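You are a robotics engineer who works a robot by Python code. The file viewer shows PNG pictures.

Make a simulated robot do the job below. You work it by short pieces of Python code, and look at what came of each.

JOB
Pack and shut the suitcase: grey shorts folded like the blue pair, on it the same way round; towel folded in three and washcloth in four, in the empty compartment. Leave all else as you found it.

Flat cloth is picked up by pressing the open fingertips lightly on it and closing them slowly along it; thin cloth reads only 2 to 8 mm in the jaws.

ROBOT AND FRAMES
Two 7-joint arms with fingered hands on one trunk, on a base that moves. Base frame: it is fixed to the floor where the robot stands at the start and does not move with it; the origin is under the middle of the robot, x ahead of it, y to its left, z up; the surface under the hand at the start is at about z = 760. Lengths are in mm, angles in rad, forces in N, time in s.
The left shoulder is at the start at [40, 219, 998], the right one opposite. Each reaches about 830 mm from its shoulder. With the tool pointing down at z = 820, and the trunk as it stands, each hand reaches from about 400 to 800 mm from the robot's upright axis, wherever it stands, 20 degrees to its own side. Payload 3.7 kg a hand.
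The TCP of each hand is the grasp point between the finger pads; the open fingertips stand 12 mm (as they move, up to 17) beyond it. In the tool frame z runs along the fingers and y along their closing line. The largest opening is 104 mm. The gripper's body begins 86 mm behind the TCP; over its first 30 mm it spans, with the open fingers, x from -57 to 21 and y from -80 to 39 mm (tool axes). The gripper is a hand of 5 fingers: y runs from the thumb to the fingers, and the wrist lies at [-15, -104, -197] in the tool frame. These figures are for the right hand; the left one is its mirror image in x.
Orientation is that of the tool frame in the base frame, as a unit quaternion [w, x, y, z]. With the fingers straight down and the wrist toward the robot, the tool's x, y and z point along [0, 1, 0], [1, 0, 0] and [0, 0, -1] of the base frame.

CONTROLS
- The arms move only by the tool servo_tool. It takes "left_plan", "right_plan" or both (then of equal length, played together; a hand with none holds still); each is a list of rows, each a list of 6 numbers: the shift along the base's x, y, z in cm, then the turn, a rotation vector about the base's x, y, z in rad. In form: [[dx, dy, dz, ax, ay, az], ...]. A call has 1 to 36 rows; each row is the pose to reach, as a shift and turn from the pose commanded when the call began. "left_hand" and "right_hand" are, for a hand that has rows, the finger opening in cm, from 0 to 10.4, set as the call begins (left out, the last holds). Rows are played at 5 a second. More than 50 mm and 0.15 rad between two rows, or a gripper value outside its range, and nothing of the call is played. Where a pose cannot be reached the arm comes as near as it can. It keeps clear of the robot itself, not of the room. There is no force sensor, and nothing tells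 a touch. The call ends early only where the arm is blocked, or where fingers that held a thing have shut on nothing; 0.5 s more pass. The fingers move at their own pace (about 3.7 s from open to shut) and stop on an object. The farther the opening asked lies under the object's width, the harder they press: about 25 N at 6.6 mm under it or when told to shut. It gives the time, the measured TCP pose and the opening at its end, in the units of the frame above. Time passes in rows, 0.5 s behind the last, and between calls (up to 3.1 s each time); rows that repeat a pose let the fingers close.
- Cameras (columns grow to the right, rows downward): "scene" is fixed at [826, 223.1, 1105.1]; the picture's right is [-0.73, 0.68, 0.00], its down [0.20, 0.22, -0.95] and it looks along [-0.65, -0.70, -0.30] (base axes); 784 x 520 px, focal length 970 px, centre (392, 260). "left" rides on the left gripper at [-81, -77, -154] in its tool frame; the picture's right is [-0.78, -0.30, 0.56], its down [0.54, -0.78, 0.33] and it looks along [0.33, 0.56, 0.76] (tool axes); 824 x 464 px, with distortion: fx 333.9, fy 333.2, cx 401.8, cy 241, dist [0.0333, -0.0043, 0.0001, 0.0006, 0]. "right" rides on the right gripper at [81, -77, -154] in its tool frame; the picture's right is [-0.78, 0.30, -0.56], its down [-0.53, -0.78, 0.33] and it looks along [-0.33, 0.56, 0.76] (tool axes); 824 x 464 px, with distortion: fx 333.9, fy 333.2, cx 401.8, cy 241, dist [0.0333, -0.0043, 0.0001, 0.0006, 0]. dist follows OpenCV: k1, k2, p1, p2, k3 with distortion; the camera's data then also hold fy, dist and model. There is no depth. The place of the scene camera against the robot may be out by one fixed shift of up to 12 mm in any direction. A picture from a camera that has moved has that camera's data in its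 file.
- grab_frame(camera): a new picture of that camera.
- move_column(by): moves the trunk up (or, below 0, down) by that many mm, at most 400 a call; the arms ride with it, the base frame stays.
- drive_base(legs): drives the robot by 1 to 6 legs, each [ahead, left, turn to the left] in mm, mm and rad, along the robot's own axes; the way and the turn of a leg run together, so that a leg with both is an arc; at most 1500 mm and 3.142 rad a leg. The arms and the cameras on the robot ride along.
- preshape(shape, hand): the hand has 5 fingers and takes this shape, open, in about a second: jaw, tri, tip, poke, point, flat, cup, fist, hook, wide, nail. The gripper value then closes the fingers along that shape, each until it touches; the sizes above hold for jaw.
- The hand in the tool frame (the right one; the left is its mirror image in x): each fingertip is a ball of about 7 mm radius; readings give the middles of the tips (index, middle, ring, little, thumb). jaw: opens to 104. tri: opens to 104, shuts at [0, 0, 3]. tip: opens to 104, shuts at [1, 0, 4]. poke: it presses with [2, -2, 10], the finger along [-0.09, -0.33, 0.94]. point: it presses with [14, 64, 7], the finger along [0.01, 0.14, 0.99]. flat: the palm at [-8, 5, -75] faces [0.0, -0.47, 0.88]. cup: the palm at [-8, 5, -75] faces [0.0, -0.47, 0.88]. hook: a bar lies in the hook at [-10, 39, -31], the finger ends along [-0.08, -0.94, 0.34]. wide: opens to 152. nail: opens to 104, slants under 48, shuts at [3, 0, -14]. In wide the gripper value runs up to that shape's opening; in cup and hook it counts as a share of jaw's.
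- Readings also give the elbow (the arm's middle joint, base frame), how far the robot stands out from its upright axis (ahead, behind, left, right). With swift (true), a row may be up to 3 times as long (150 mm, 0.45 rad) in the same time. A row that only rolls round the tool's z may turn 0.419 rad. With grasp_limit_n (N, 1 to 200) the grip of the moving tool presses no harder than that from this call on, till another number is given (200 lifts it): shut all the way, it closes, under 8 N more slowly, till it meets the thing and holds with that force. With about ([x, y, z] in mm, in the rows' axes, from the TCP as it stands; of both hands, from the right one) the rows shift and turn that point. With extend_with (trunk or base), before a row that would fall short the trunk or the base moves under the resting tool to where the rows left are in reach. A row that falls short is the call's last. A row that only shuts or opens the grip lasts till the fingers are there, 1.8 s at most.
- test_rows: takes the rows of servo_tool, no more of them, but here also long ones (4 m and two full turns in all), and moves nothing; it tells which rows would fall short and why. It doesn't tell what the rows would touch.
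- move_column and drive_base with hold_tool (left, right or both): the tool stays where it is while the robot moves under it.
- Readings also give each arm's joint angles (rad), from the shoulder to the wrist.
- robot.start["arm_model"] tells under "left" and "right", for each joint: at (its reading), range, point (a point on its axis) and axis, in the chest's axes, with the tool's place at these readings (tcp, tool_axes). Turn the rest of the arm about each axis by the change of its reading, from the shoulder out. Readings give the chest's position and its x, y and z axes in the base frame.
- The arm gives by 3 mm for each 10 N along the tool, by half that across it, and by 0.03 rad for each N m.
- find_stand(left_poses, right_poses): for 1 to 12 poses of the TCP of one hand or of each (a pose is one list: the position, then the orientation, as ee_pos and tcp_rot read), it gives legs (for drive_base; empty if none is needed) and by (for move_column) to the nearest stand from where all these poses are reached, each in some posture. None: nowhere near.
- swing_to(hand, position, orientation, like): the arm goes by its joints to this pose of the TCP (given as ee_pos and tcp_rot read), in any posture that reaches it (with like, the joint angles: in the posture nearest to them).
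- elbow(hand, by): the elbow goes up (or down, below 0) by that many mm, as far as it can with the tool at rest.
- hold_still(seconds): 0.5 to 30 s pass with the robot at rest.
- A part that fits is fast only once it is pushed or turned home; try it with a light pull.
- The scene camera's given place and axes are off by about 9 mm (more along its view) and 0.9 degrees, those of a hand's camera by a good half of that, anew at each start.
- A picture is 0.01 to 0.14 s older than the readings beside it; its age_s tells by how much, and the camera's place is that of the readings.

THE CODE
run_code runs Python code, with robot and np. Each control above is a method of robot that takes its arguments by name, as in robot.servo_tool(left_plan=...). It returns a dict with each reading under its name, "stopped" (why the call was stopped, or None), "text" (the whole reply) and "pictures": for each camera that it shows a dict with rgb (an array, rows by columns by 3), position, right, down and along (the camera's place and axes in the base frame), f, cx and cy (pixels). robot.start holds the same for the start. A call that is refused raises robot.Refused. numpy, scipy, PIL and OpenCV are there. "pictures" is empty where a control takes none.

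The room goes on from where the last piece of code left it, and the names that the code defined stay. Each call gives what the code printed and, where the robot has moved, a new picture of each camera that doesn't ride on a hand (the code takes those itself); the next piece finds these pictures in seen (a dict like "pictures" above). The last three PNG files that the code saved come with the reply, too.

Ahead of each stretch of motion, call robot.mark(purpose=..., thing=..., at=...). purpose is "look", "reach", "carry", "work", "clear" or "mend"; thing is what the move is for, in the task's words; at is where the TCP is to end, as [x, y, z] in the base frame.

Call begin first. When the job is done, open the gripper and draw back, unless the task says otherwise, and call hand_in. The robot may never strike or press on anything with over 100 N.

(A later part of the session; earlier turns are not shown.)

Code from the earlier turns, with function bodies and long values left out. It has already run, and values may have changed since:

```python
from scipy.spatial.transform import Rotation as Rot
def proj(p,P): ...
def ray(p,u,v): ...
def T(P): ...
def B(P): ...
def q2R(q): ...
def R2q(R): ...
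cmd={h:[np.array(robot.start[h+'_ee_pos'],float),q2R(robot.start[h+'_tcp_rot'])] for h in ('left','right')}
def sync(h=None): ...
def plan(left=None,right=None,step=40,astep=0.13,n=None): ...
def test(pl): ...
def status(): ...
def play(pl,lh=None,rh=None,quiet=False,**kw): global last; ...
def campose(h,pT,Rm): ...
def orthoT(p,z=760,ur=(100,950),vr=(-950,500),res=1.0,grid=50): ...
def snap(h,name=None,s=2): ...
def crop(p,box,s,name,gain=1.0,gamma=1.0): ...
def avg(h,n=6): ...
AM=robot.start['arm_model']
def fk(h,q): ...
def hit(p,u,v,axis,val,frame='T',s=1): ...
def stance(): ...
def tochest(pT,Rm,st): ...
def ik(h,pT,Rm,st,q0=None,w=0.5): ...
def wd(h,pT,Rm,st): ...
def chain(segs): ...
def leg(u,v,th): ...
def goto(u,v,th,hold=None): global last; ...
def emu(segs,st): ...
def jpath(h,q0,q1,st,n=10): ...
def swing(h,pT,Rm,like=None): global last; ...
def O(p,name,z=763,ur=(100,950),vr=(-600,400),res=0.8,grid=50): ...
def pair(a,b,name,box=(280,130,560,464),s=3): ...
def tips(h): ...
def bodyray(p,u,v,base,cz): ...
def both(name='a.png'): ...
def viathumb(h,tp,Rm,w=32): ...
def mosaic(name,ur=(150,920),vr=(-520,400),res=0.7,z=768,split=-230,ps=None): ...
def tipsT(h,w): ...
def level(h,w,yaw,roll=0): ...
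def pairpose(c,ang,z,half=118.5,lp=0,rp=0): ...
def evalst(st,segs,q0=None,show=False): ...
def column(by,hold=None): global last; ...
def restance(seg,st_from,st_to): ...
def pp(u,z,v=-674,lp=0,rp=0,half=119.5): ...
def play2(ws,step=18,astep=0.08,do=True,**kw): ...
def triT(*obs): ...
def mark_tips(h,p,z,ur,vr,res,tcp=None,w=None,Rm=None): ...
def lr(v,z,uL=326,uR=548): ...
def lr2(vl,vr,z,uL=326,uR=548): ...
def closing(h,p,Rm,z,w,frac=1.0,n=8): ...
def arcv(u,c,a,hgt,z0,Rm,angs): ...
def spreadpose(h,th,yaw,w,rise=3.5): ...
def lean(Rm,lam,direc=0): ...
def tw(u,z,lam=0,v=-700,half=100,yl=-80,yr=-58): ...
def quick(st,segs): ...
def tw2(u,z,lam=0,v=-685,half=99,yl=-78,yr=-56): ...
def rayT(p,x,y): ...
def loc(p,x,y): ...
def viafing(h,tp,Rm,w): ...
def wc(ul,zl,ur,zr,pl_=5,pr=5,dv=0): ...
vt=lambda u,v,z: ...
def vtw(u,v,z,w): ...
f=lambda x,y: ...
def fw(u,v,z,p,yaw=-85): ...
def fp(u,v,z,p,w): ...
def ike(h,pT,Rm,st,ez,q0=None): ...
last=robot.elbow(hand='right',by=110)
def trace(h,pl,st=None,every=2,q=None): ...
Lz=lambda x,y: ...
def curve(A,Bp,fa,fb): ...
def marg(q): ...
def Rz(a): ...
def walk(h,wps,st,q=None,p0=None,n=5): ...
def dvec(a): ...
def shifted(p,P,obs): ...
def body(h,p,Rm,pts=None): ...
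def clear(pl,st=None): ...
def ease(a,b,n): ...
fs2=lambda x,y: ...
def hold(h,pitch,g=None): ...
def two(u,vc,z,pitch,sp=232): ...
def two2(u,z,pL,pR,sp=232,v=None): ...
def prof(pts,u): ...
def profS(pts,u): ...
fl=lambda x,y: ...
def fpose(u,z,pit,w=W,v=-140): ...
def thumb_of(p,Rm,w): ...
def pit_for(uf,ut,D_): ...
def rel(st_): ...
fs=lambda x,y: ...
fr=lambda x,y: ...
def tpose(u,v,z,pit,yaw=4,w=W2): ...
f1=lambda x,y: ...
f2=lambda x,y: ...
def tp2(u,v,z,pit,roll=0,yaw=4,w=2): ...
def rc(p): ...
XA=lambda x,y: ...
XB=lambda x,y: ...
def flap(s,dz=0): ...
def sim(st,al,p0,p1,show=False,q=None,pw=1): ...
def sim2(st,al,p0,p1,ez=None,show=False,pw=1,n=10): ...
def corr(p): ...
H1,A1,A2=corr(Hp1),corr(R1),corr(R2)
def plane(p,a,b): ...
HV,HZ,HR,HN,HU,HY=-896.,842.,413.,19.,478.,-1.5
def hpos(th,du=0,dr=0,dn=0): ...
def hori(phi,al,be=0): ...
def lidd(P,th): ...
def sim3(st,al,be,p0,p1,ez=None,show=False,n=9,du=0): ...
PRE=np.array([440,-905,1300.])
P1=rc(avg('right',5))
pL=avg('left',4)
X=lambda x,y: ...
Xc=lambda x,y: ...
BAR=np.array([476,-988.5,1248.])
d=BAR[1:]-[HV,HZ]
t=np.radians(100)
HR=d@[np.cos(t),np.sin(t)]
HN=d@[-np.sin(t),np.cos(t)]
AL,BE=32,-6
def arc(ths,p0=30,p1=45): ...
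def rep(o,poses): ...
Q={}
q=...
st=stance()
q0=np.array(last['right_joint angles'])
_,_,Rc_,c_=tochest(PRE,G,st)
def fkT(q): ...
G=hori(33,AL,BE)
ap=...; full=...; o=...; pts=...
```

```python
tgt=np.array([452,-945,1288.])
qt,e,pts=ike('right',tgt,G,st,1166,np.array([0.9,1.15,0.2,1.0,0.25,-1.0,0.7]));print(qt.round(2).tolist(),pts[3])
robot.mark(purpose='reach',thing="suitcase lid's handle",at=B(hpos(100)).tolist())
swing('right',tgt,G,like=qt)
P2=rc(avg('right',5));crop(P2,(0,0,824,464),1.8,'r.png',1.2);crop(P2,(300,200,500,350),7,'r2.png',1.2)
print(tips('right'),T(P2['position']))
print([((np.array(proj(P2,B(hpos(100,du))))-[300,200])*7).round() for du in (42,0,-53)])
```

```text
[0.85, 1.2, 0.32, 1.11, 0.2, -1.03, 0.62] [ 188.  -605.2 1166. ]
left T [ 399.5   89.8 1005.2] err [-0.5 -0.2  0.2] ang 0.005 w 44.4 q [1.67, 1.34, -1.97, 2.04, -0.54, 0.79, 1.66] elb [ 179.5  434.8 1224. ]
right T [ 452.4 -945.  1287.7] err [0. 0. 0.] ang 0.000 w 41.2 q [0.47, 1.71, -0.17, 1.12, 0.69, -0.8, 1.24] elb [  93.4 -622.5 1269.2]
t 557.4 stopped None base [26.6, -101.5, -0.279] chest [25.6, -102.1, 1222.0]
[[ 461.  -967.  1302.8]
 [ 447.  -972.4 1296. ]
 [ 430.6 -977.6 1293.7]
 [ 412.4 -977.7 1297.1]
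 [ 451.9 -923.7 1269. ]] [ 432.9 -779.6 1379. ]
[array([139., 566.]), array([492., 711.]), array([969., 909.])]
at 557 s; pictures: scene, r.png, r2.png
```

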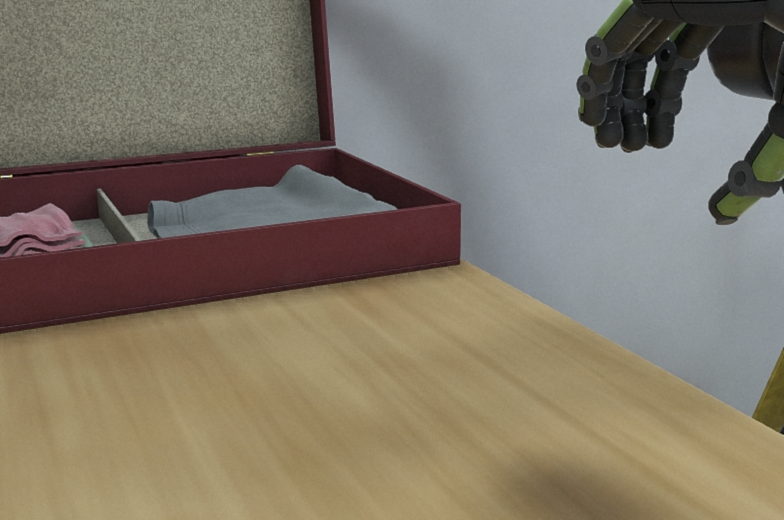

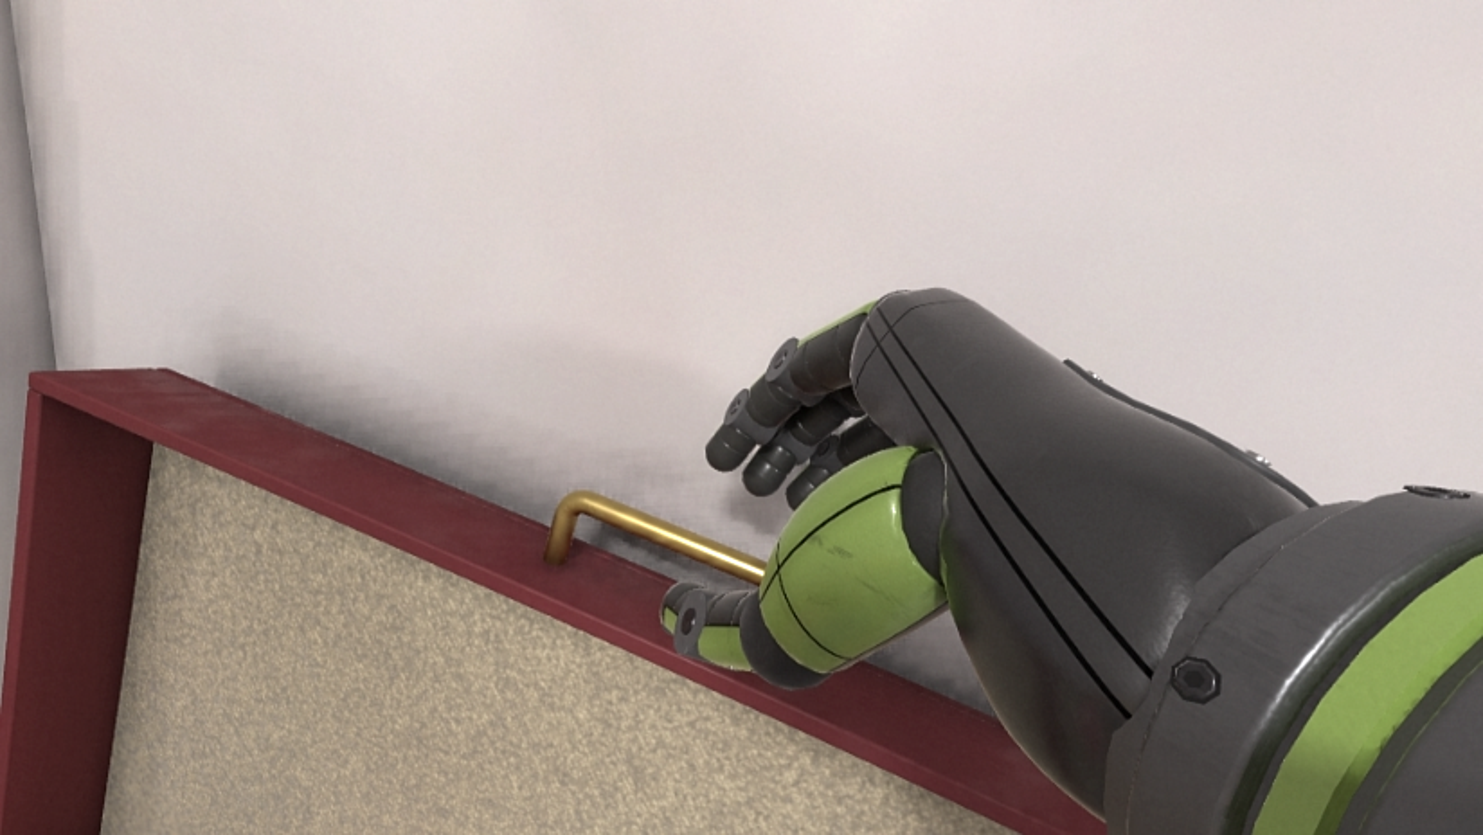

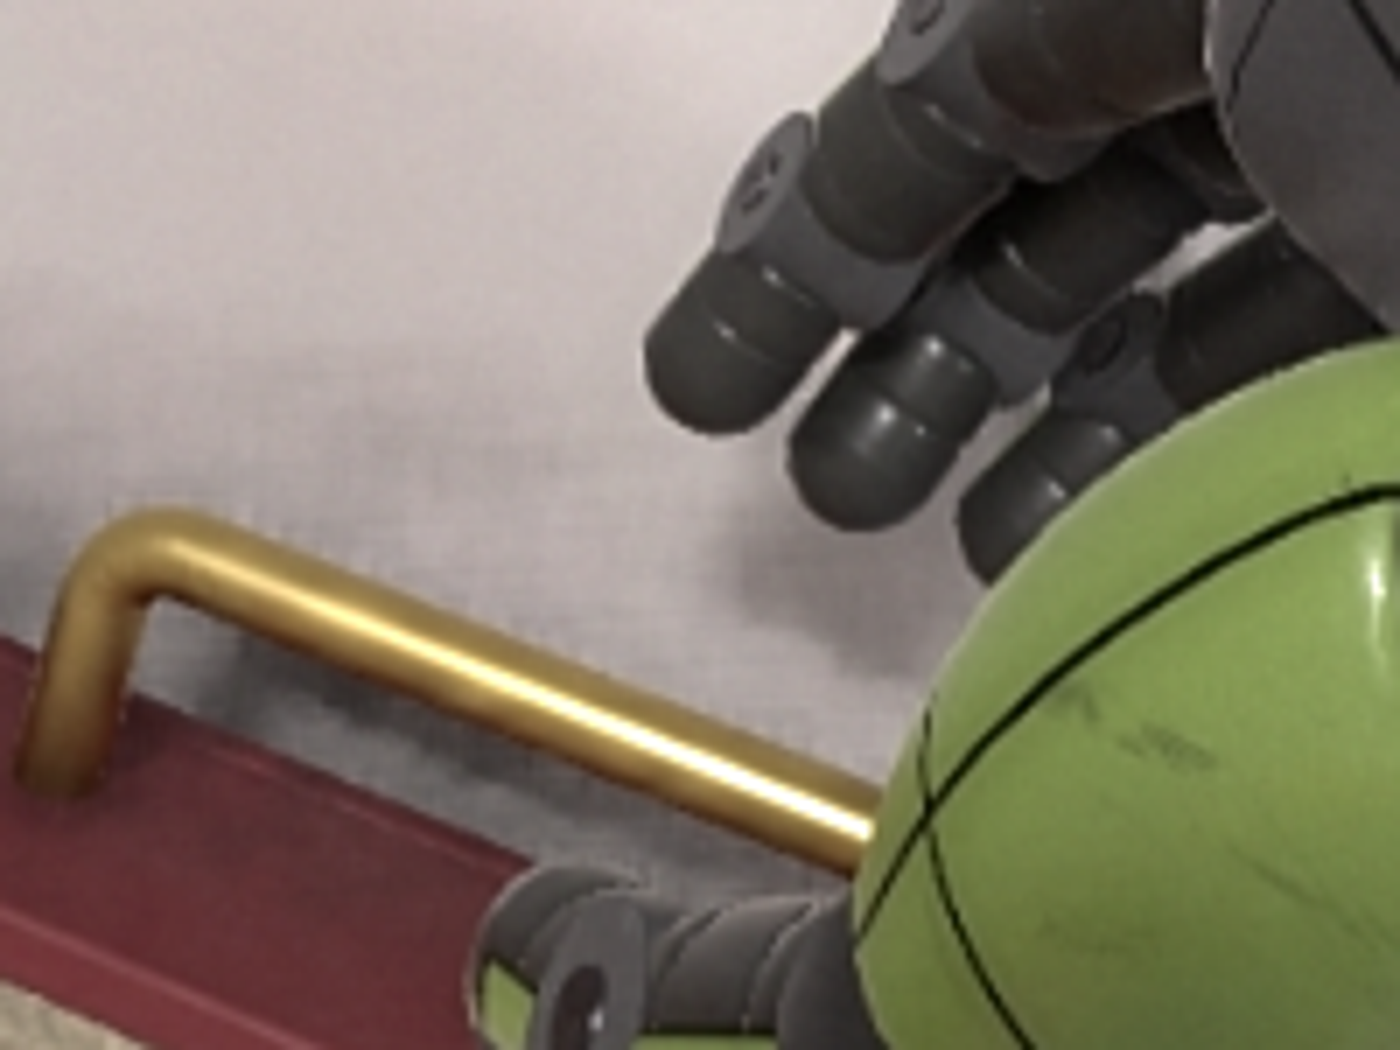

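```python
print('\n'.join(l for l in last['text'].split('\n') if not l.startswith('left')))
q0=np.array(last['right_joint angles']);P_,R_,pts=fkT(q0);print(pts.round(1).tolist())
qs=q0.copy();qs[1]=np.pi/2;print('dead point',fkT(qs)[2][3],[fkT(np.r_[a,qs[1:]])[2][3].round(1).tolist() for a in (-1,0,1,2)])
# self-motion by null-space steps
def selfmo(q,sgn,n=200,h=0.03):
    out=[];p0,R0_,_=fkT(q);prev=None
    for i in range(n):
        def f(x):
            a,b,_=fk('right',x);return a,b
        a,b=f(q);J=np.zeros((6,7))
        for k in range(7):
            x=q.copy();x[k]+=1e-4;a2,b2=f(x);J[:,k]=np.r_[(a2-a)/200,Rot.from_matrix(b2@b.T).as_rotvec()]/1e-4
        nv=np.linalg.svd(J)[2][-1]
        if prev is None:
            if (fkT(q+0.01*nv)[2][3][2]-fkT(q)[2][3][2])*sgn<0: nv=-nv
        elif nv@prev<0: nv=-nv
        prev=nv;q=q+h*nv;out.append((q.copy(),fkT(q)[2][3]))
        rg=np.array(AM['right']['range'])
        if (q<rg[:,0]).any() or (q>rg[:,1]).any(): break
    return out
for q,e in selfmo(q0,-1)[::10]: print(q.round(2).tolist(),e.round())
```

```text
t: 557.4
right_ee_pos: [172.6, -1033.4, 1287.7]
right_tcp_rot: [0.32, 0.925, -0.014, 0.204]
right_width: 41.2
right_shape: jaw
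right_fingertips: [[5.4, 27.2, 4.1], [-11.1, 26.6, 4.2], [-27.8, 28.3, -0.2], [-42.0, 29.1, -12.1], [-0.1, -28.2, 3.0]]
right_joint angles: [0.468, 1.714, -0.169, 1.124, 0.689, -0.798, 1.237]
right_elbow: [-82.9, -624.0, 1269.2]
trunk travel left (down, up): [-459.0, 12.0]
robot x, y, heading: [26.6, -101.5, -0.279]
stands out: [420.0, 300.0, 590.0, 900.0]
chest position: [25.6, -102.1, 1222.0]
chest axes: [[0.962, -0.273, -0.0009], [0.273, 0.962, 0.0015], [0.0004, -0.0016, 1.0]]
[[93.3, -238.6, 1222.4], [93.4, -307.2, 1222.6], [87.6, -401.3, 1234.9], [92.7, -621.4, 1269.5], [161.5, -681.0, 1299.6], [327.6, -769.9, 1364.1], [352.6, -817.5, 1352.5]]
dead point [ 113.2 -624.2 1229.1] [[101.9, -624.3, 1204.8], [113.8, -624.3, 1219.9], [107.5, -624.2, 1238.0], [88.9, -624.3, 1242.5]]
[0.48, 1.7, -0.16, 1.12, 0.68, -0.81, 1.22] [  94. -622. 1266.]
[0.69, 1.6, -0.21, 1.12, 0.59, -0.87, 1.11] [ 105. -624. 1240.]
[0.92, 1.58, -0.4, 1.12, 0.58, -0.88, 1.08] [ 108. -624. 1236.]
[1.14, 1.58, -0.61, 1.12, 0.57, -0.89, 1.08] [ 109. -624. 1235.]
[1.35, 1.58, -0.82, 1.12, 0.57, -0.89, 1.07] [ 109. -624. 1234.]
[1.56, 1.58, -1.03, 1.12, 0.57, -0.89, 1.07] [ 109. -624. 1233.]
[1.78, 1.58, -1.24, 1.12, 0.57, -0.89, 1.07] [ 110. -624. 1233.]
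[1.99, 1.58, -1.45, 1.12, 0.57, -0.89, 1.07] [ 110. -624. 1233.]
[2.2, 1.58, -1.66, 1.12, 0.57, -0.89, 1.07] [ 110. -624. 1233.]
[2.42, 1.58, -1.87, 1.12, 0.57, -0.89, 1.07] [ 110. -624. 1232.]
[2.63, 1.58, -2.08, 1.12, 0.56, -0.89, 1.07] [ 110. -624. 1232.]
[2.84, 1.58, -2.29, 1.12, 0.56, -0.89, 1.06] [ 110. -624. 1232.]
at 557 s; pictures: none, as the robot has not moved
```

```python
last=robot.elbow(hand='right',by=-110);status();print(last['text'].split('\n')[0:2])
```

```text
left T [ 399.6   89.8 1005.2] err [-0.4 -0.2  0.2] ang 0.005 w 44.4 q [1.72, 1.34, -2.02, 2.04, -0.52, 0.79, 1.65] elb [ 180.3  435.1 1225.1]
right T [ 452.9 -944.6 1288.3] err [0.5 0.5 0.6] ang 0.000 w 41.2 q [0.61, 1.58, -0.08, 1.12, 0.58, -0.89, 1.08] elb [ 109.5 -625.3 1233.8]
t 559.3 stopped None base [26.6, -101.5, -0.279] chest [25.8, -101.8, 1220.1]
['t: 559.3', 'left_ee_pos: [408.8, -24.5, 1005.2]']
at 559 s; pictures: scene
```

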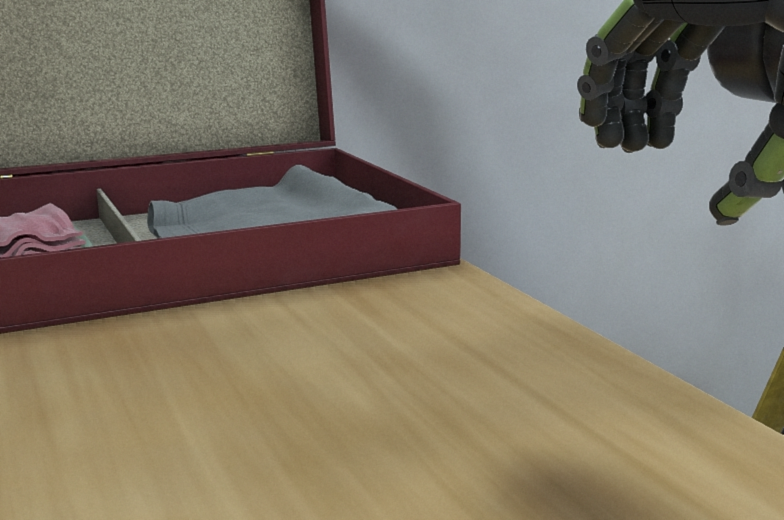

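```python
sync('right')
zt=T(G[:,2]);yt=T(G[:,1])
GP=hpos(100,2)-2*yt+1.5*zt
a1=(GP-30*zt,hori(35,AL,BE))
ap=plan(right=[a1,(GP,G)],step=7)['right'];print(len(ap),GP,a1[0])
full={'right':ap+arc(np.linspace(100,0,21)[1:],33,45)}
o=trace('right',full,every=2);rep(o,full['right'])
```

```text
10 [ 478.6 -987.6 1245.8] [ 463.1 -973.4 1267.1]
0 [0.73, 1.51, -0.1, 1.08, 0.51, -0.89, 1.0] 0.0 elb [ 124. -623. 1218.] tcp [ 455. -950. 1284.]
2 [0.8, 1.45, -0.12, 1.02, 0.47, -0.85, 0.94] 0.0 elb [ 136. -622. 1209.] tcp [ 458. -960. 1277.]
4 [0.87, 1.41, -0.14, 0.96, 0.43, -0.81, 0.9] 0.0 elb [ 147. -620. 1203.] tcp [ 462. -971. 1269.]
6 [0.96, 1.36, -0.17, 0.89, 0.4, -0.78, 0.85] 0.0 elb [ 161. -617. 1199.] tcp [ 468. -978. 1260.]
8 [1.05, 1.32, -0.19, 0.81, 0.37, -0.75, 0.79] 0.0 elb [ 176. -613. 1197.] tcp [ 475. -984. 1251.]
10 [0.77, 1.43, -0.15, 1.04, 0.42, -0.84, 1.03] 0.0 elb [ 142. -621. 1201.] tcp [ 477. -953. 1255.]
12 [0.36, 1.28, 0.4, 1.42, 0.23, -1.12, 1.03] 0.0 elb [ 141. -613. 1149.] tcp [ 479. -880. 1258.]
14 [0.27, 1.18, 0.46, 1.72, 0.12, -1.33, 1.09] 0.0 elb [ 141. -604. 1118.] tcp [ 481. -808. 1249.]
16 [0.23, 1.11, 0.41, 1.95, 0.01, -1.5, 1.17] 0.0 elb [ 142. -595. 1095.] tcp [ 483. -739. 1228.]
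18 [0.21, 1.04, 0.26, 2.14, -0.13, -1.65, 1.27] 0.0 elb [ 146. -584. 1074.] tcp [ 484. -674. 1194.]
20 [0.21, 0.96, 0.05, 2.25, -0.33, -1.76, 1.35] 0.0 elb [ 152. -567. 1048.] tcp [ 486. -617. 1151.]
22 [0.19, 0.85, -0.16, 2.28, -0.56, -1.82, 1.43] 0.0 elb [ 154. -543. 1018.] tcp [ 487. -567. 1097.]
24 [0.14, 0.74, -0.35, 2.22, -0.77, -1.83, 1.54] 0.0 elb [ 147. -517.  989.] tcp [ 488. -528. 1036.]
26 [0.09, 0.65, -0.49, 2.08, -0.92, -1.8, 1.69] 0.0 elb [ 136. -492.  966.] tcp [ 489. -500.  970.]
28 [0.06, 0.57, -0.58, 1.87, -1.03, -1.75, 1.87] 0.0 elb [ 128. -469.  950.] tcp [ 489. -484.  899.]
29 [0.06, 0.53, -0.62, 1.74, -1.06, -1.72, 1.97] 0.0 elb [ 127. -458.  943.] tcp [ 489. -480.  863.]
172 166 159 153 146 140 135 130 125 120 123 125 128 126 120 111 96 81 63 47 33 22 9 -2 -10 -9 0 8 16 32
at 559 s; pictures: none, as the robot has not moved
```

```python
pl={'right':ease(tuple(cmd['right']),(B(a1[0]),a1[1]),4)}
play(pl,rh=27)
q0=np.array(last['right_joint angles'])
if q0[1]<1.53:
    for q,e in selfmo(q0,-1,n=50)[::8]: print(q.round(2).tolist(),e.round())
    by=1165-T(last['right_elbow'])[2]
    last=robot.elbow(hand='right',by=float(by));status()
P3=rc(avg('right',5));crop(P3,(300,200,500,350),7,'r2.png',1.2)
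print(tips('right'),T(P3['position']))
print([((np.array(proj(P3,B(hpos(100,du))))-[300,200])*7).round() for du in (42,0,-53)],[((np.array(proj(P3,B(t)))-[300,200])*7).round() for t in tips('right')])
```

```text
left T [ 399.6   89.8 1005.2] err [-0.4 -0.2  0.2] ang 0.005 w 44.4 q [1.72, 1.34, -2.02, 2.04, -0.52, 0.79, 1.65] elb [ 180.3  435.1 1225.1]
right T [ 463.1 -972.8 1267.7] err [0.1 0.5 0.6] ang 0.001 w 28.1 q [0.85, 1.41, -0.11, 0.97, 0.41, -0.81, 0.89] elb [ 147.7 -620.5 1200. ]
t 560.6 stopped None base [26.6, -101.5, -0.279] chest [25.9, -102.0, 1220.2]
[0.85, 1.4, -0.09, 0.97, 0.41, -0.81, 0.88] [ 149. -619. 1201.]
[0.84, 1.32, 0.08, 0.97, 0.32, -0.84, 0.77] [ 166. -614. 1186.]
[0.89, 1.22, 0.23, 0.97, 0.22, -0.87, 0.64] [ 187. -607. 1173.]
[0.96, 1.13, 0.35, 0.97, 0.12, -0.89, 0.51] [ 210. -597. 1165.]
[1.04, 1.04, 0.47, 0.97, 0.01, -0.9, 0.38] [ 234. -586. 1162.]
[1.13, 0.96, 0.59, 0.97, -0.09, -0.89, 0.24] [ 257. -573. 1165.]
[1.23, 0.88, 0.7, 0.97, -0.2, -0.88, 0.11] [ 279. -560. 1173.]
left T [ 399.6   89.7 1005.3] err [-0.4 -0.3  0.3] ang 0.005 w 44.4 q [1.72, 1.34, -2.02, 2.04, -0.52, 0.79, 1.66] elb [ 180.3  435.1 1225.1]
right T [ 463.3 -973.1 1267.5] err [0.2 0.3 0.4] ang 0.002 w 28.7 q [0.91, 1.22, 0.23, 0.96, 0.21, -0.87, 0.63] elb [ 190. -607. 1170.]
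t 561.8 stopped None base [26.6, -101.5, -0.279] chest [26.1, -101.9, 1219.6]
[[  471.8  -988.2  1279.1]
 [  457.4  -995.1  1273.5]
 [  441.1 -1000.7  1271.1]
 [  422.9 -1001.2  1274.9]
 [  463.8  -957.6  1251.5]] [ 445.3 -804.4 1352.5]
[array([137., 548.]), array([551., 717.]), array([1116.,  950.])] [array([690., 426.]), array([844., 516.]), array([1018.,  582.]), array([1230.,  616.]), array([588., 908.])]
at 562 s; pictures: scene, r2.png
```

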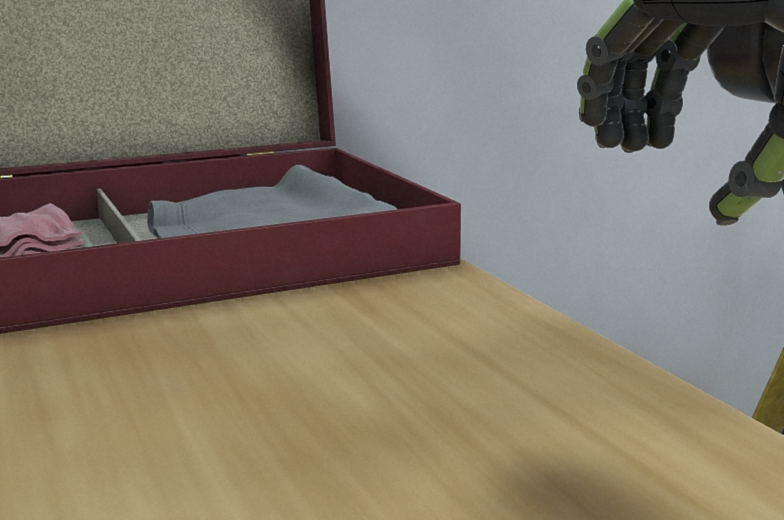

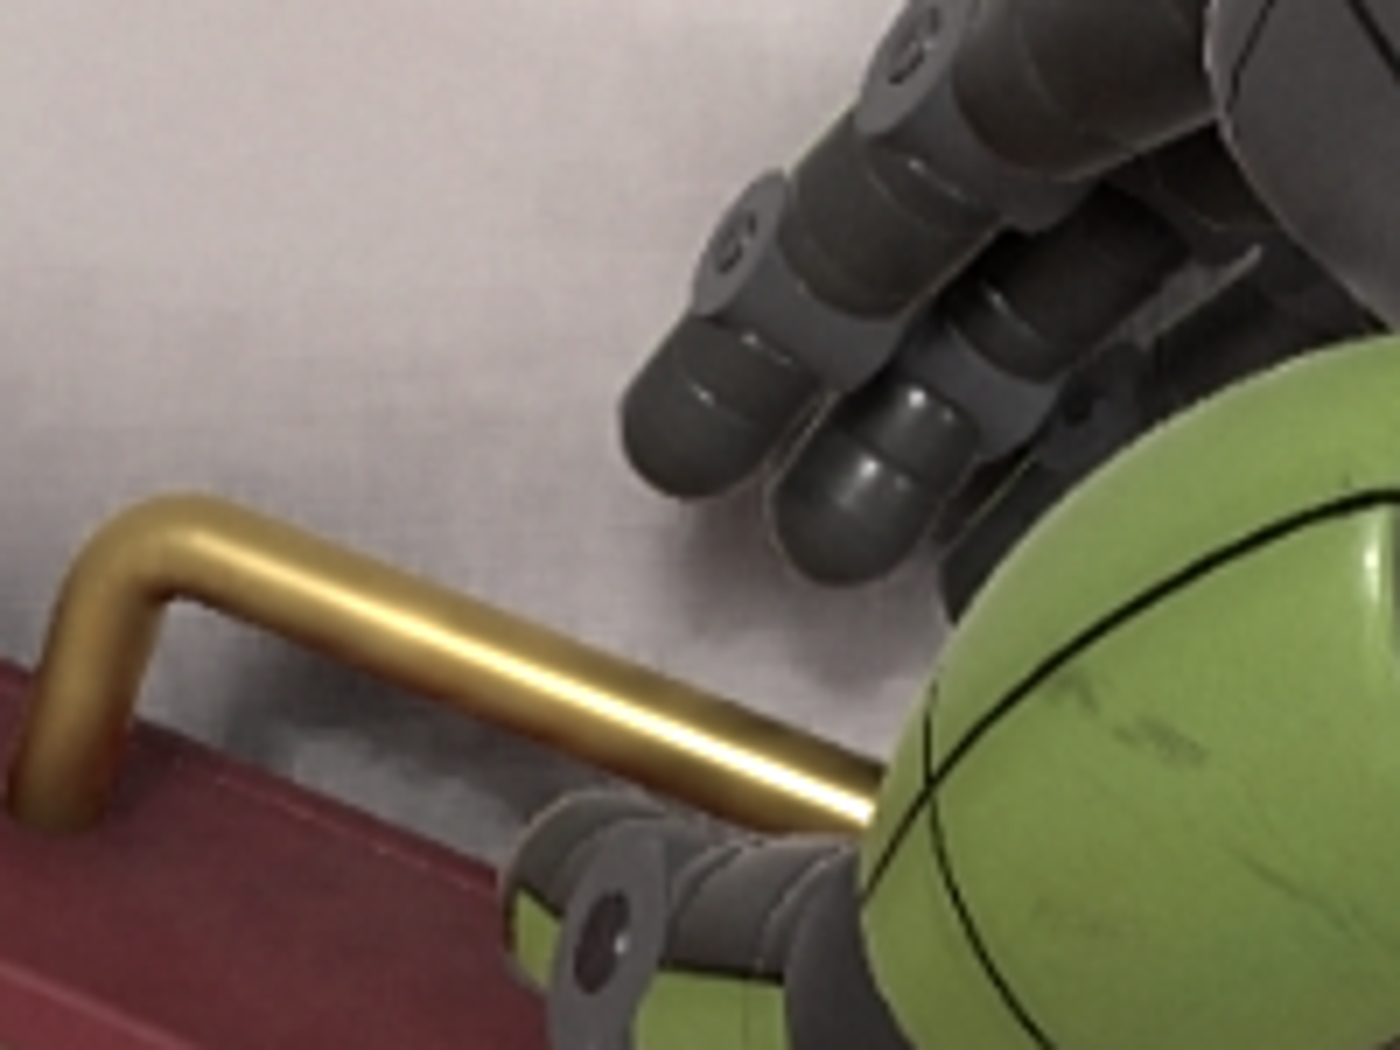

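```python
Y=lambda x,y:(300+x/7,200+y/7)
def sharp(bar1,bar2,leg1,leg2):
    a,b,c,d=map(np.array,(bar1,bar2,leg1,leg2));t=np.linalg.solve(np.array([b-a,c-d]).T,c-a);return a+t[0]*(b-a)
c1=Xc(*sharp((400,337),(1050,602),(247,510),(272,385)));c2=Y(*sharp((250,592),(800,806),(60,755),(95,615)));c3=Y(*sharp((250,567),(800,789),(62,780),(105,615)))
cH=(620+sharp((450,385),(800,650),(285,368),(320,325))[0]/7,100+sharp((450,385),(800,650),(285,368),(320,325))[1]/7)
print(triT((P1,*c1),(P2,*c2),(P3,*c3)));print(triT((P1,*c1),(P3,*c3),(H1,*cH)));print(triT((P3,*c3),(H1,*cH)))
print([hit(P3,*Y(551,690),2,z).round(1).tolist() for z in (1246,1248,1250)])
print('shadow hint: ring tip',tips('right')[2])
```

```text
(array([ 515.6, -976.8, 1257.8]), [array([1.1, 0.4]), array([0.5, 0.2]), array([-2., -1.])])
(array([ 521.3, -992. , 1248.4]), [array([1.7, 0.3]), array([-1.6,  0.6]), array([-0.1, -0.8])])
(array([ 520.4, -992.9, 1248.5]), [array([0.3, 0.4]), array([-0.1, -0.3])])
[[478.1, -996.7, 1246.0], [477.5, -993.1, 1248.0], [476.9, -989.5, 1250.0]]
shadow hint: ring tip [  441.1 -1000.7  1271.1]
at 562 s; pictures: none, as the robot has not moved
```

```python
BAR=np.array([478,-990.8,1249.3])
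GP=BAR-2*yt+1.5*zt;print(GP)
play({'right':ease(tuple(cmd['right']),(B(GP),G),5)})
P4=rc(avg('right',5));crop(P4,(300,200,500,350),7,'r2.png',1.2)
pL=avg('left',5);crop(pL,(270,0,390,60),10,'l.png',1.2)
print(tips('right'),T(P4['position']))
print([((np.array(proj(P4,B(x)))-[300,200])*7).round() for x in ([520.5,-992.5,1248.4],[515.6,-976.8,1257.8],BAR)])
```

```text
[ 478.6 -989.9 1247.1]
left T [ 399.5   90.5 1005.1] err [-0.5  0.5  0.1] ang 0.005 w 44.4 q [1.72, 1.34, -2.02, 2.04, -0.52, 0.79, 1.66] elb [ 180.3  435.1 1225.1]
right T [ 478.8 -989.  1249. ] err [0.2 0.9 1.9] ang 0.004 w 28.7 q [1.1, 1.18, 0.11, 0.77, 0.18, -0.78, 0.58] elb [ 209.8 -601.4 1183.9]
t 563.2 stopped None base [26.6, -101.4, -0.279] chest [26.3, -100.8, 1219.6]
[[  487.3 -1004.5  1260.1]
 [  472.9 -1011.2  1254.3]
 [  455.9 -1015.4  1249.6]
 [  438.4 -1017.3  1255.4]
 [  479.4  -973.   1233.5]] [ 460.7 -823.  1339.6]
[array([247., 462.]), array([242., 448.]), array([715., 641.])]
at 563 s; pictures: scene, r2.png, l.png
```

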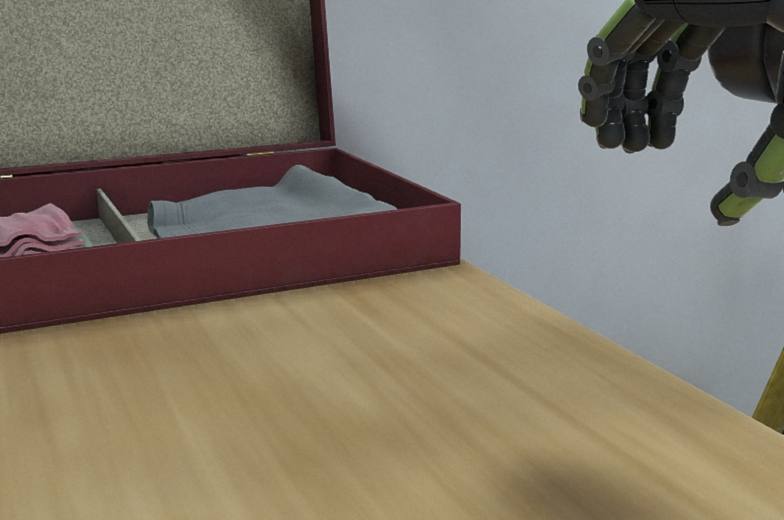

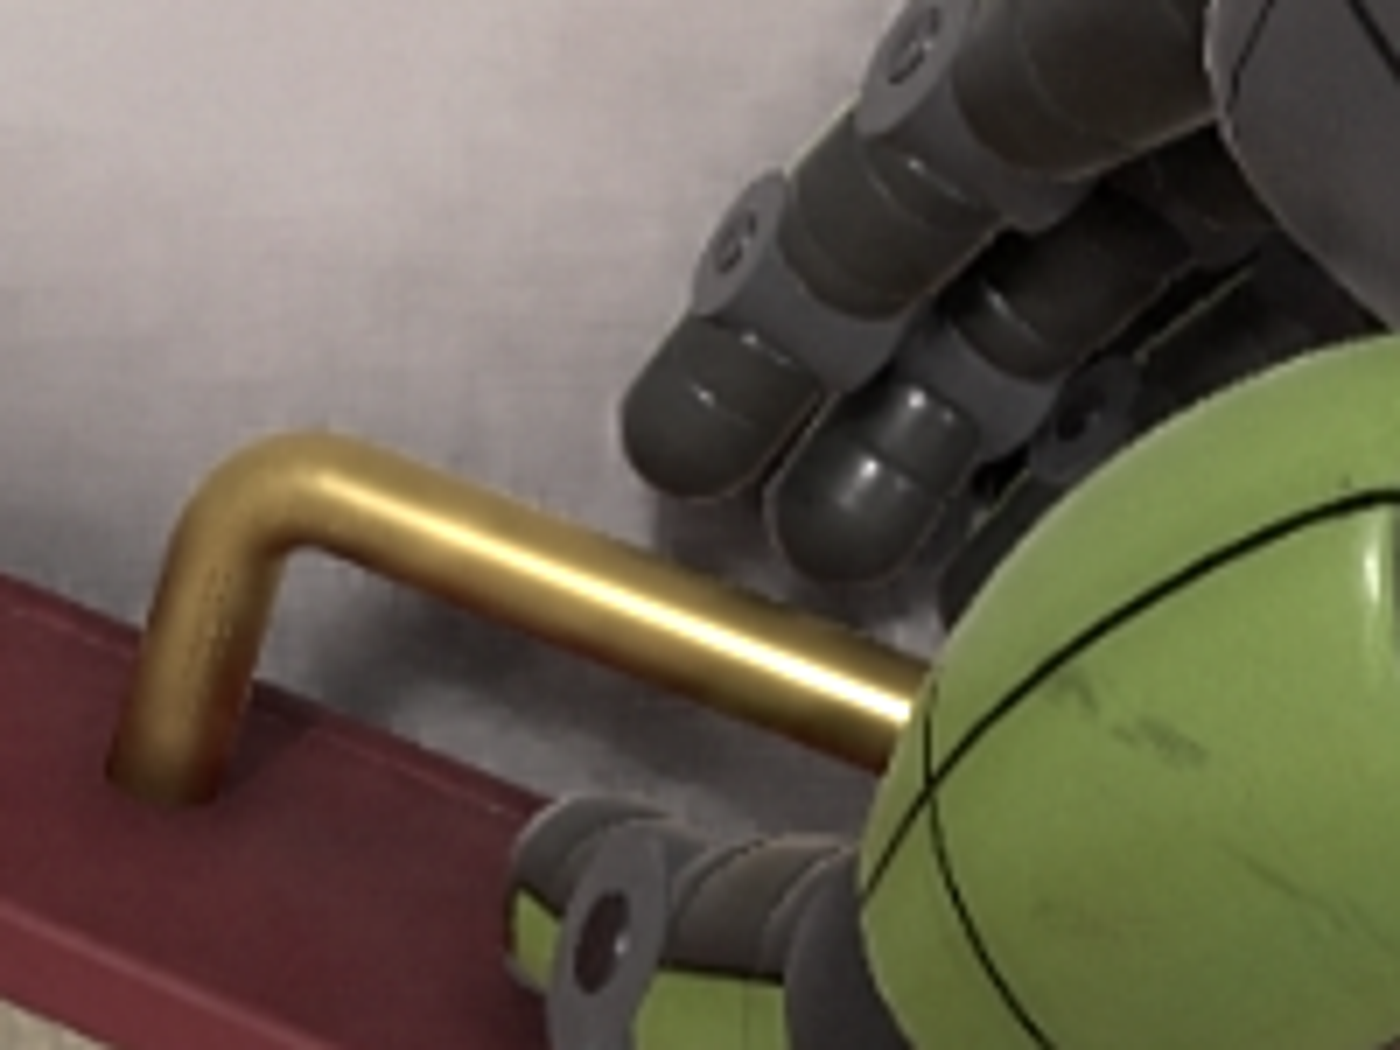

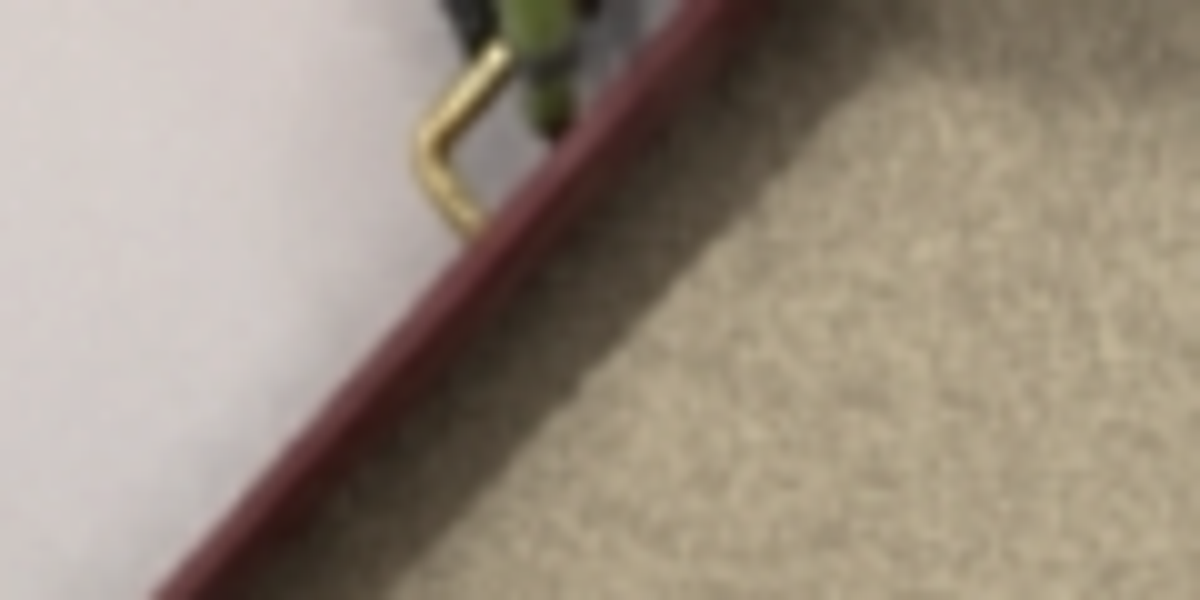

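```python
robot.mark(purpose='work',thing='suitcase lid',at=B(hpos(0)).tolist())
GP2=GP+np.array([0,2,0.3])
play({'right':[(B(GP+(GP2-GP)*s),G) for s in (0.3,0.6,1,1,1)]},rh=0,grasp_limit_n=25)
P5=rc(avg('right',5));crop(P5,(300,200,500,350),7,'r2.png',1.2)
print(tips('right'),last['right_fingertips'])
Rm=q2R(last['right_tcp_rot']);print('bar in tool',Rm.T@(B(BAR)-np.array(last['right_ee_pos'])))
```

```text
left T [ 399.9   88.9 1005.4] err [-0.1 -1.1  0.4] ang 0.005 w 44.4 q [1.72, 1.34, -2.02, 2.04, -0.52, 0.79, 1.65] elb [ 179.2  435.7 1224.9]
right T [ 478.8 -989.6 1243.8] err [ 0.2 -1.7 -3.6] ang 0.006 w 0.0 q [1.07, 1.18, 0.13, 0.8, 0.17, -0.79, 0.6] elb [ 208.  -601.9 1179.9]
t 565.9 stopped None base [26.6, -101.5, -0.281] chest [25.9, -104.1, 1219.4]
[[ 487.6 -993.5 1247. ]
 [ 469.8 -989.9 1236.3]
 [ 455.5 -999.9 1232.9]
 [ 436.3 -999.9 1236.5]
 [ 479.  -984.6 1239.7]] [[7.4, 5.6, 4.1], [-10.7, -4.8, 0.8], [-27.7, 0.4, 0.6], [-42.7, 1.3, -11.8], [0.3, -6.4, 0.6]]
bar in tool [ 1.   4.1 -3.8]
at 566 s; pictures: scene, r2.png
```

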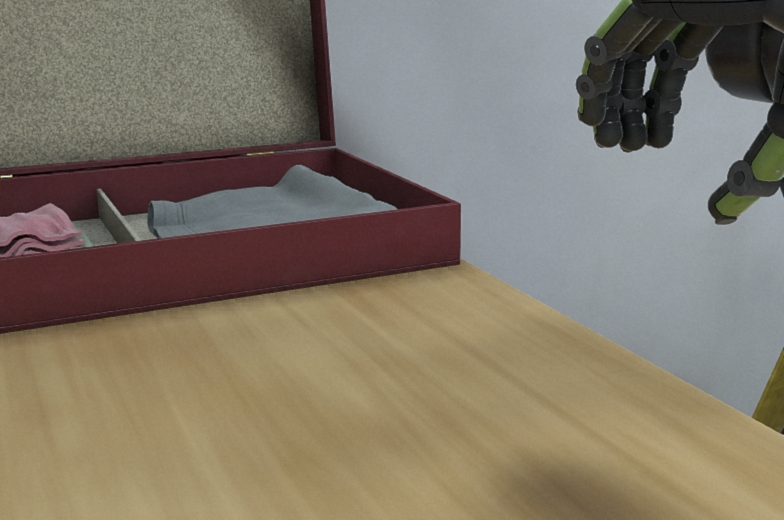

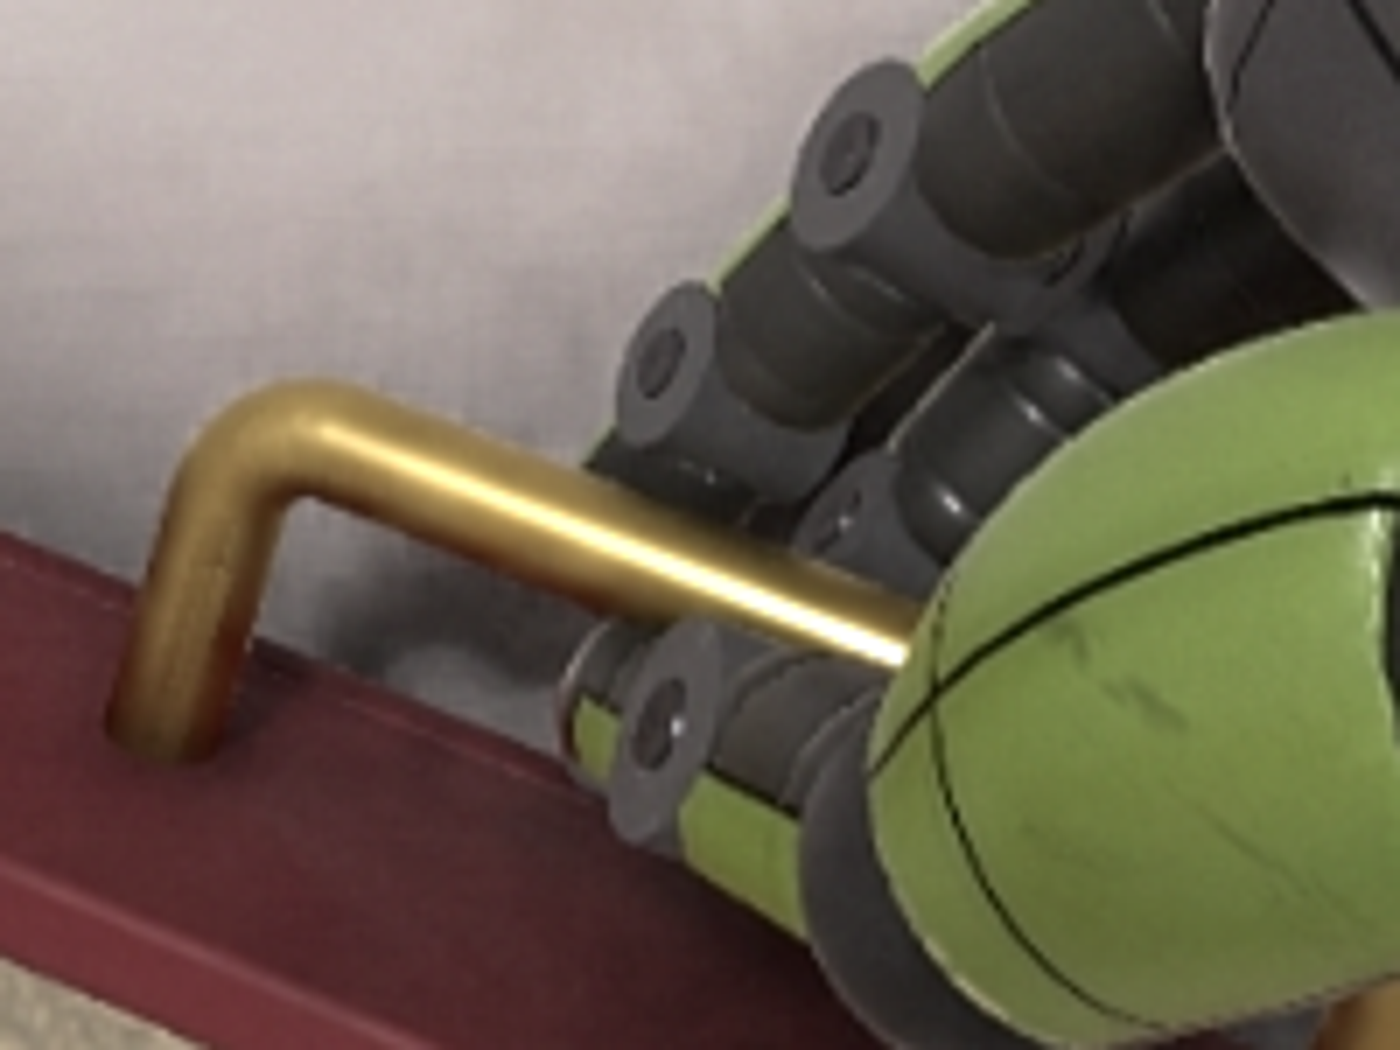

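```python
Rm=q2R(last['right_tcp_rot']);pe=np.array(last['right_ee_pos'])
def inTool(p,px,ds):
    o=Rm.T@(np.array(p['position'])-pe);d=Rm.T@ray(p,*px);d/=np.linalg.norm(d)
    return [(o+d*s).round(1).tolist() for s in ds]
print(inTool(P5,Y(740,588),(170,175,180,185,190,195)))
c4=Y(*sharp((350,497),(850,698),(168,760),(210,590)));c5=Y(*sharp((350,445),(700,572),(163,715),(205,555)))
print(triT((P1,*c1),(P2,*c2),(P3,*c3),(P4,*c4),(P5,*c5)));print(triT((P3,*c3),(P4,*c4),(P5,*c5)))
# scale check: leg length / bar width seen from the different distances
for p,n,w in ((P1,'P1',85/8),(P2,'P2',88/7),(P3,'P3',98/7),(P4,'P4',112/7)):
    print(n,[round(w*((B(b)-np.array(p['position']))@np.array(p['along']))/333.5,1) for b in ([478,-991,1249],[476,-979,1256])])
crop(P5,(0,0,824,464),1.8,'r.png',1.2)
```

```text
[[8.2, -3.9, -18.7], [6.1, -1.6, -14.7], [4.1, 0.6, -10.8], [2.0, 2.9, -6.8], [-0.0, 5.2, -2.9], [-2.1, 7.4, 1.1]]
(array([ 518.1, -982.9, 1253.9]), [array([1.2, 0.4]), array([0.6, 0.4]), array([-2.1, -0.3]), array([-0.9, -0. ]), array([ 0.7, -0.8])])
(array([  528. , -1011.1,  1238.8]), [array([-0. , -0.1]), array([-0.6,  0. ]), array([0.6, 0.1])])
P1 [np.float64(9.3), np.float64(8.8)]
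P2 [np.float64(9.3), np.float64(8.8)]
P3 [np.float64(8.9), np.float64(8.3)]
P4 [np.float64(9.1), np.float64(8.4)]
at 566 s; pictures: r.png
```

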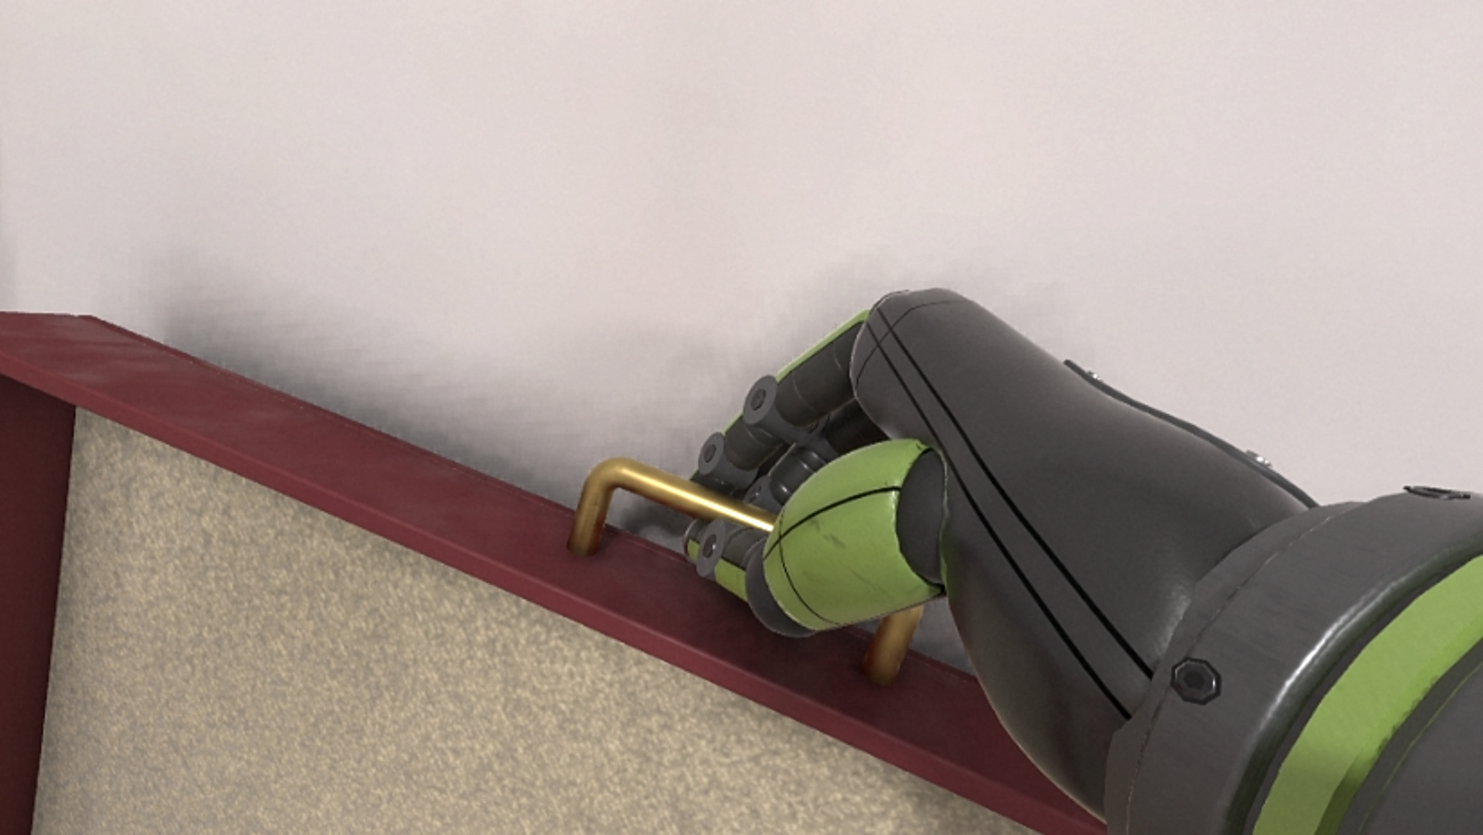

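```python
bT=np.array([-3,0.,-15.]) # a point of the bar's axis, tool frame
B0=T(pe+Rm@bT);print('bar point',B0)
HV,HZ=-894.,844.
d=B0[1:]-[HV,HZ];t=np.radians(100);HR=d@[np.cos(t),np.sin(t)];HN=d@[-np.sin(t),np.cos(t)];HU=B0[0]+2.4;print(HR,HN,hpos(100),hpos(0))
def lidpose(th,a1=19,p1=45,dr=0,du=0):
    s=1-th/100;al=32+(a1-32)*min(1,s/0.45);Rq=hori(33+(p1-33)*s,al,BE)
    return (B(hpos(th,du,dr))-Rq@bT,Rq)
print(T(lidpose(100)[0]),T(pe),T(cmd['right'][0]))
ap=[lidpose(100)]
for a1_ in (24,19):
    full={'right':ap+[lidpose(th,a1_) for th in np.linspace(100,0,21)[1:]]}
    o=trace('right',full,every=4);rep(o,full['right'])
test(full)
```

```text
bar point [ 468.5 -983.5 1253.3]
418.65305780895426 17.074883680850167 [ 468.6 -983.5 1253.3] [ 481.9 -475.5  861.1]
[ 478.9 -989.6 1243.8] [ 478.8 -989.6 1243.8] [ 478.6 -987.9 1247.4]
0 [1.1, 1.17, 0.11, 0.75, 0.18, -0.76, 0.58] 0.0 elb [ 211. -600. 1184.] tcp [ 479. -990. 1244.]
4 [0.59, 1.02, 0.41, 1.55, -0.02, -1.29, 0.8] 0.0 elb [ 196. -582. 1100.] tcp [ 482. -845. 1249.]
8 [0.46, 0.86, 0.27, 2.0, -0.27, -1.64, 0.92] 0.0 elb [ 201. -551. 1048.] tcp [ 485. -707. 1205.]
12 [0.32, 0.68, -0.03, 2.2, -0.62, -1.81, 1.09] 0.0 elb [ 189. -506.  992.] tcp [ 488. -592. 1116.]
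16 [0.14, 0.51, -0.32, 2.08, -0.95, -1.79, 1.4] 0.0 elb [ 152. -458.  947.] tcp [ 490. -515.  994.]
20 [0.06, 0.39, -0.48, 1.67, -1.12, -1.69, 1.82] 0.0 elb [ 130. -419.  925.] tcp [ 490. -484.  852.]
115 119 123 127 129 127 124 117 111 100 92 84 73 63 50 36 26 25 32 40 48 
0 [1.1, 1.17, 0.11, 0.75, 0.18, -0.76, 0.58] 0.0 elb [ 211. -600. 1184.] tcp [ 479. -990. 1244.]
4 [0.61, 1.04, 0.37, 1.54, -0.03, -1.32, 0.81] 0.0 elb [ 197. -585. 1106.] tcp [ 482. -845. 1249.]
8 [0.51, 0.9, 0.19, 1.96, -0.29, -1.72, 0.92] 0.0 elb [ 206. -558. 1061.] tcp [ 484. -707. 1205.]
12 [0.39, 0.72, -0.11, 2.16, -0.61, -1.91, 1.08] 0.0 elb [ 202. -515. 1007.] tcp [ 487. -593. 1116.]
16 [0.22, 0.55, -0.4, 2.04, -0.91, -1.91, 1.37] 0.0 elb [ 172. -467.  957.] tcp [ 489. -515.  993.]
20 [0.13, 0.41, -0.54, 1.64, -1.05, -1.79, 1.77] 0.0 elb [ 149. -424.  930.] tcp [ 489. -485.  852.]
115 120 125 130 131 130 124 117 106 96 84 72 61 48 33 19 9 9 18 26 37 
every row is in reach
right fingertips at the last pose, as now bent (base frame): [[343.0, -608.0, 855.0], [325.0, -600.0, 847.0], [308.0, -602.0, 848.0], [291.0, -593.0, 854.0], [337.0, -598.0, 847.0]]
at 566 s; pictures: scene
```

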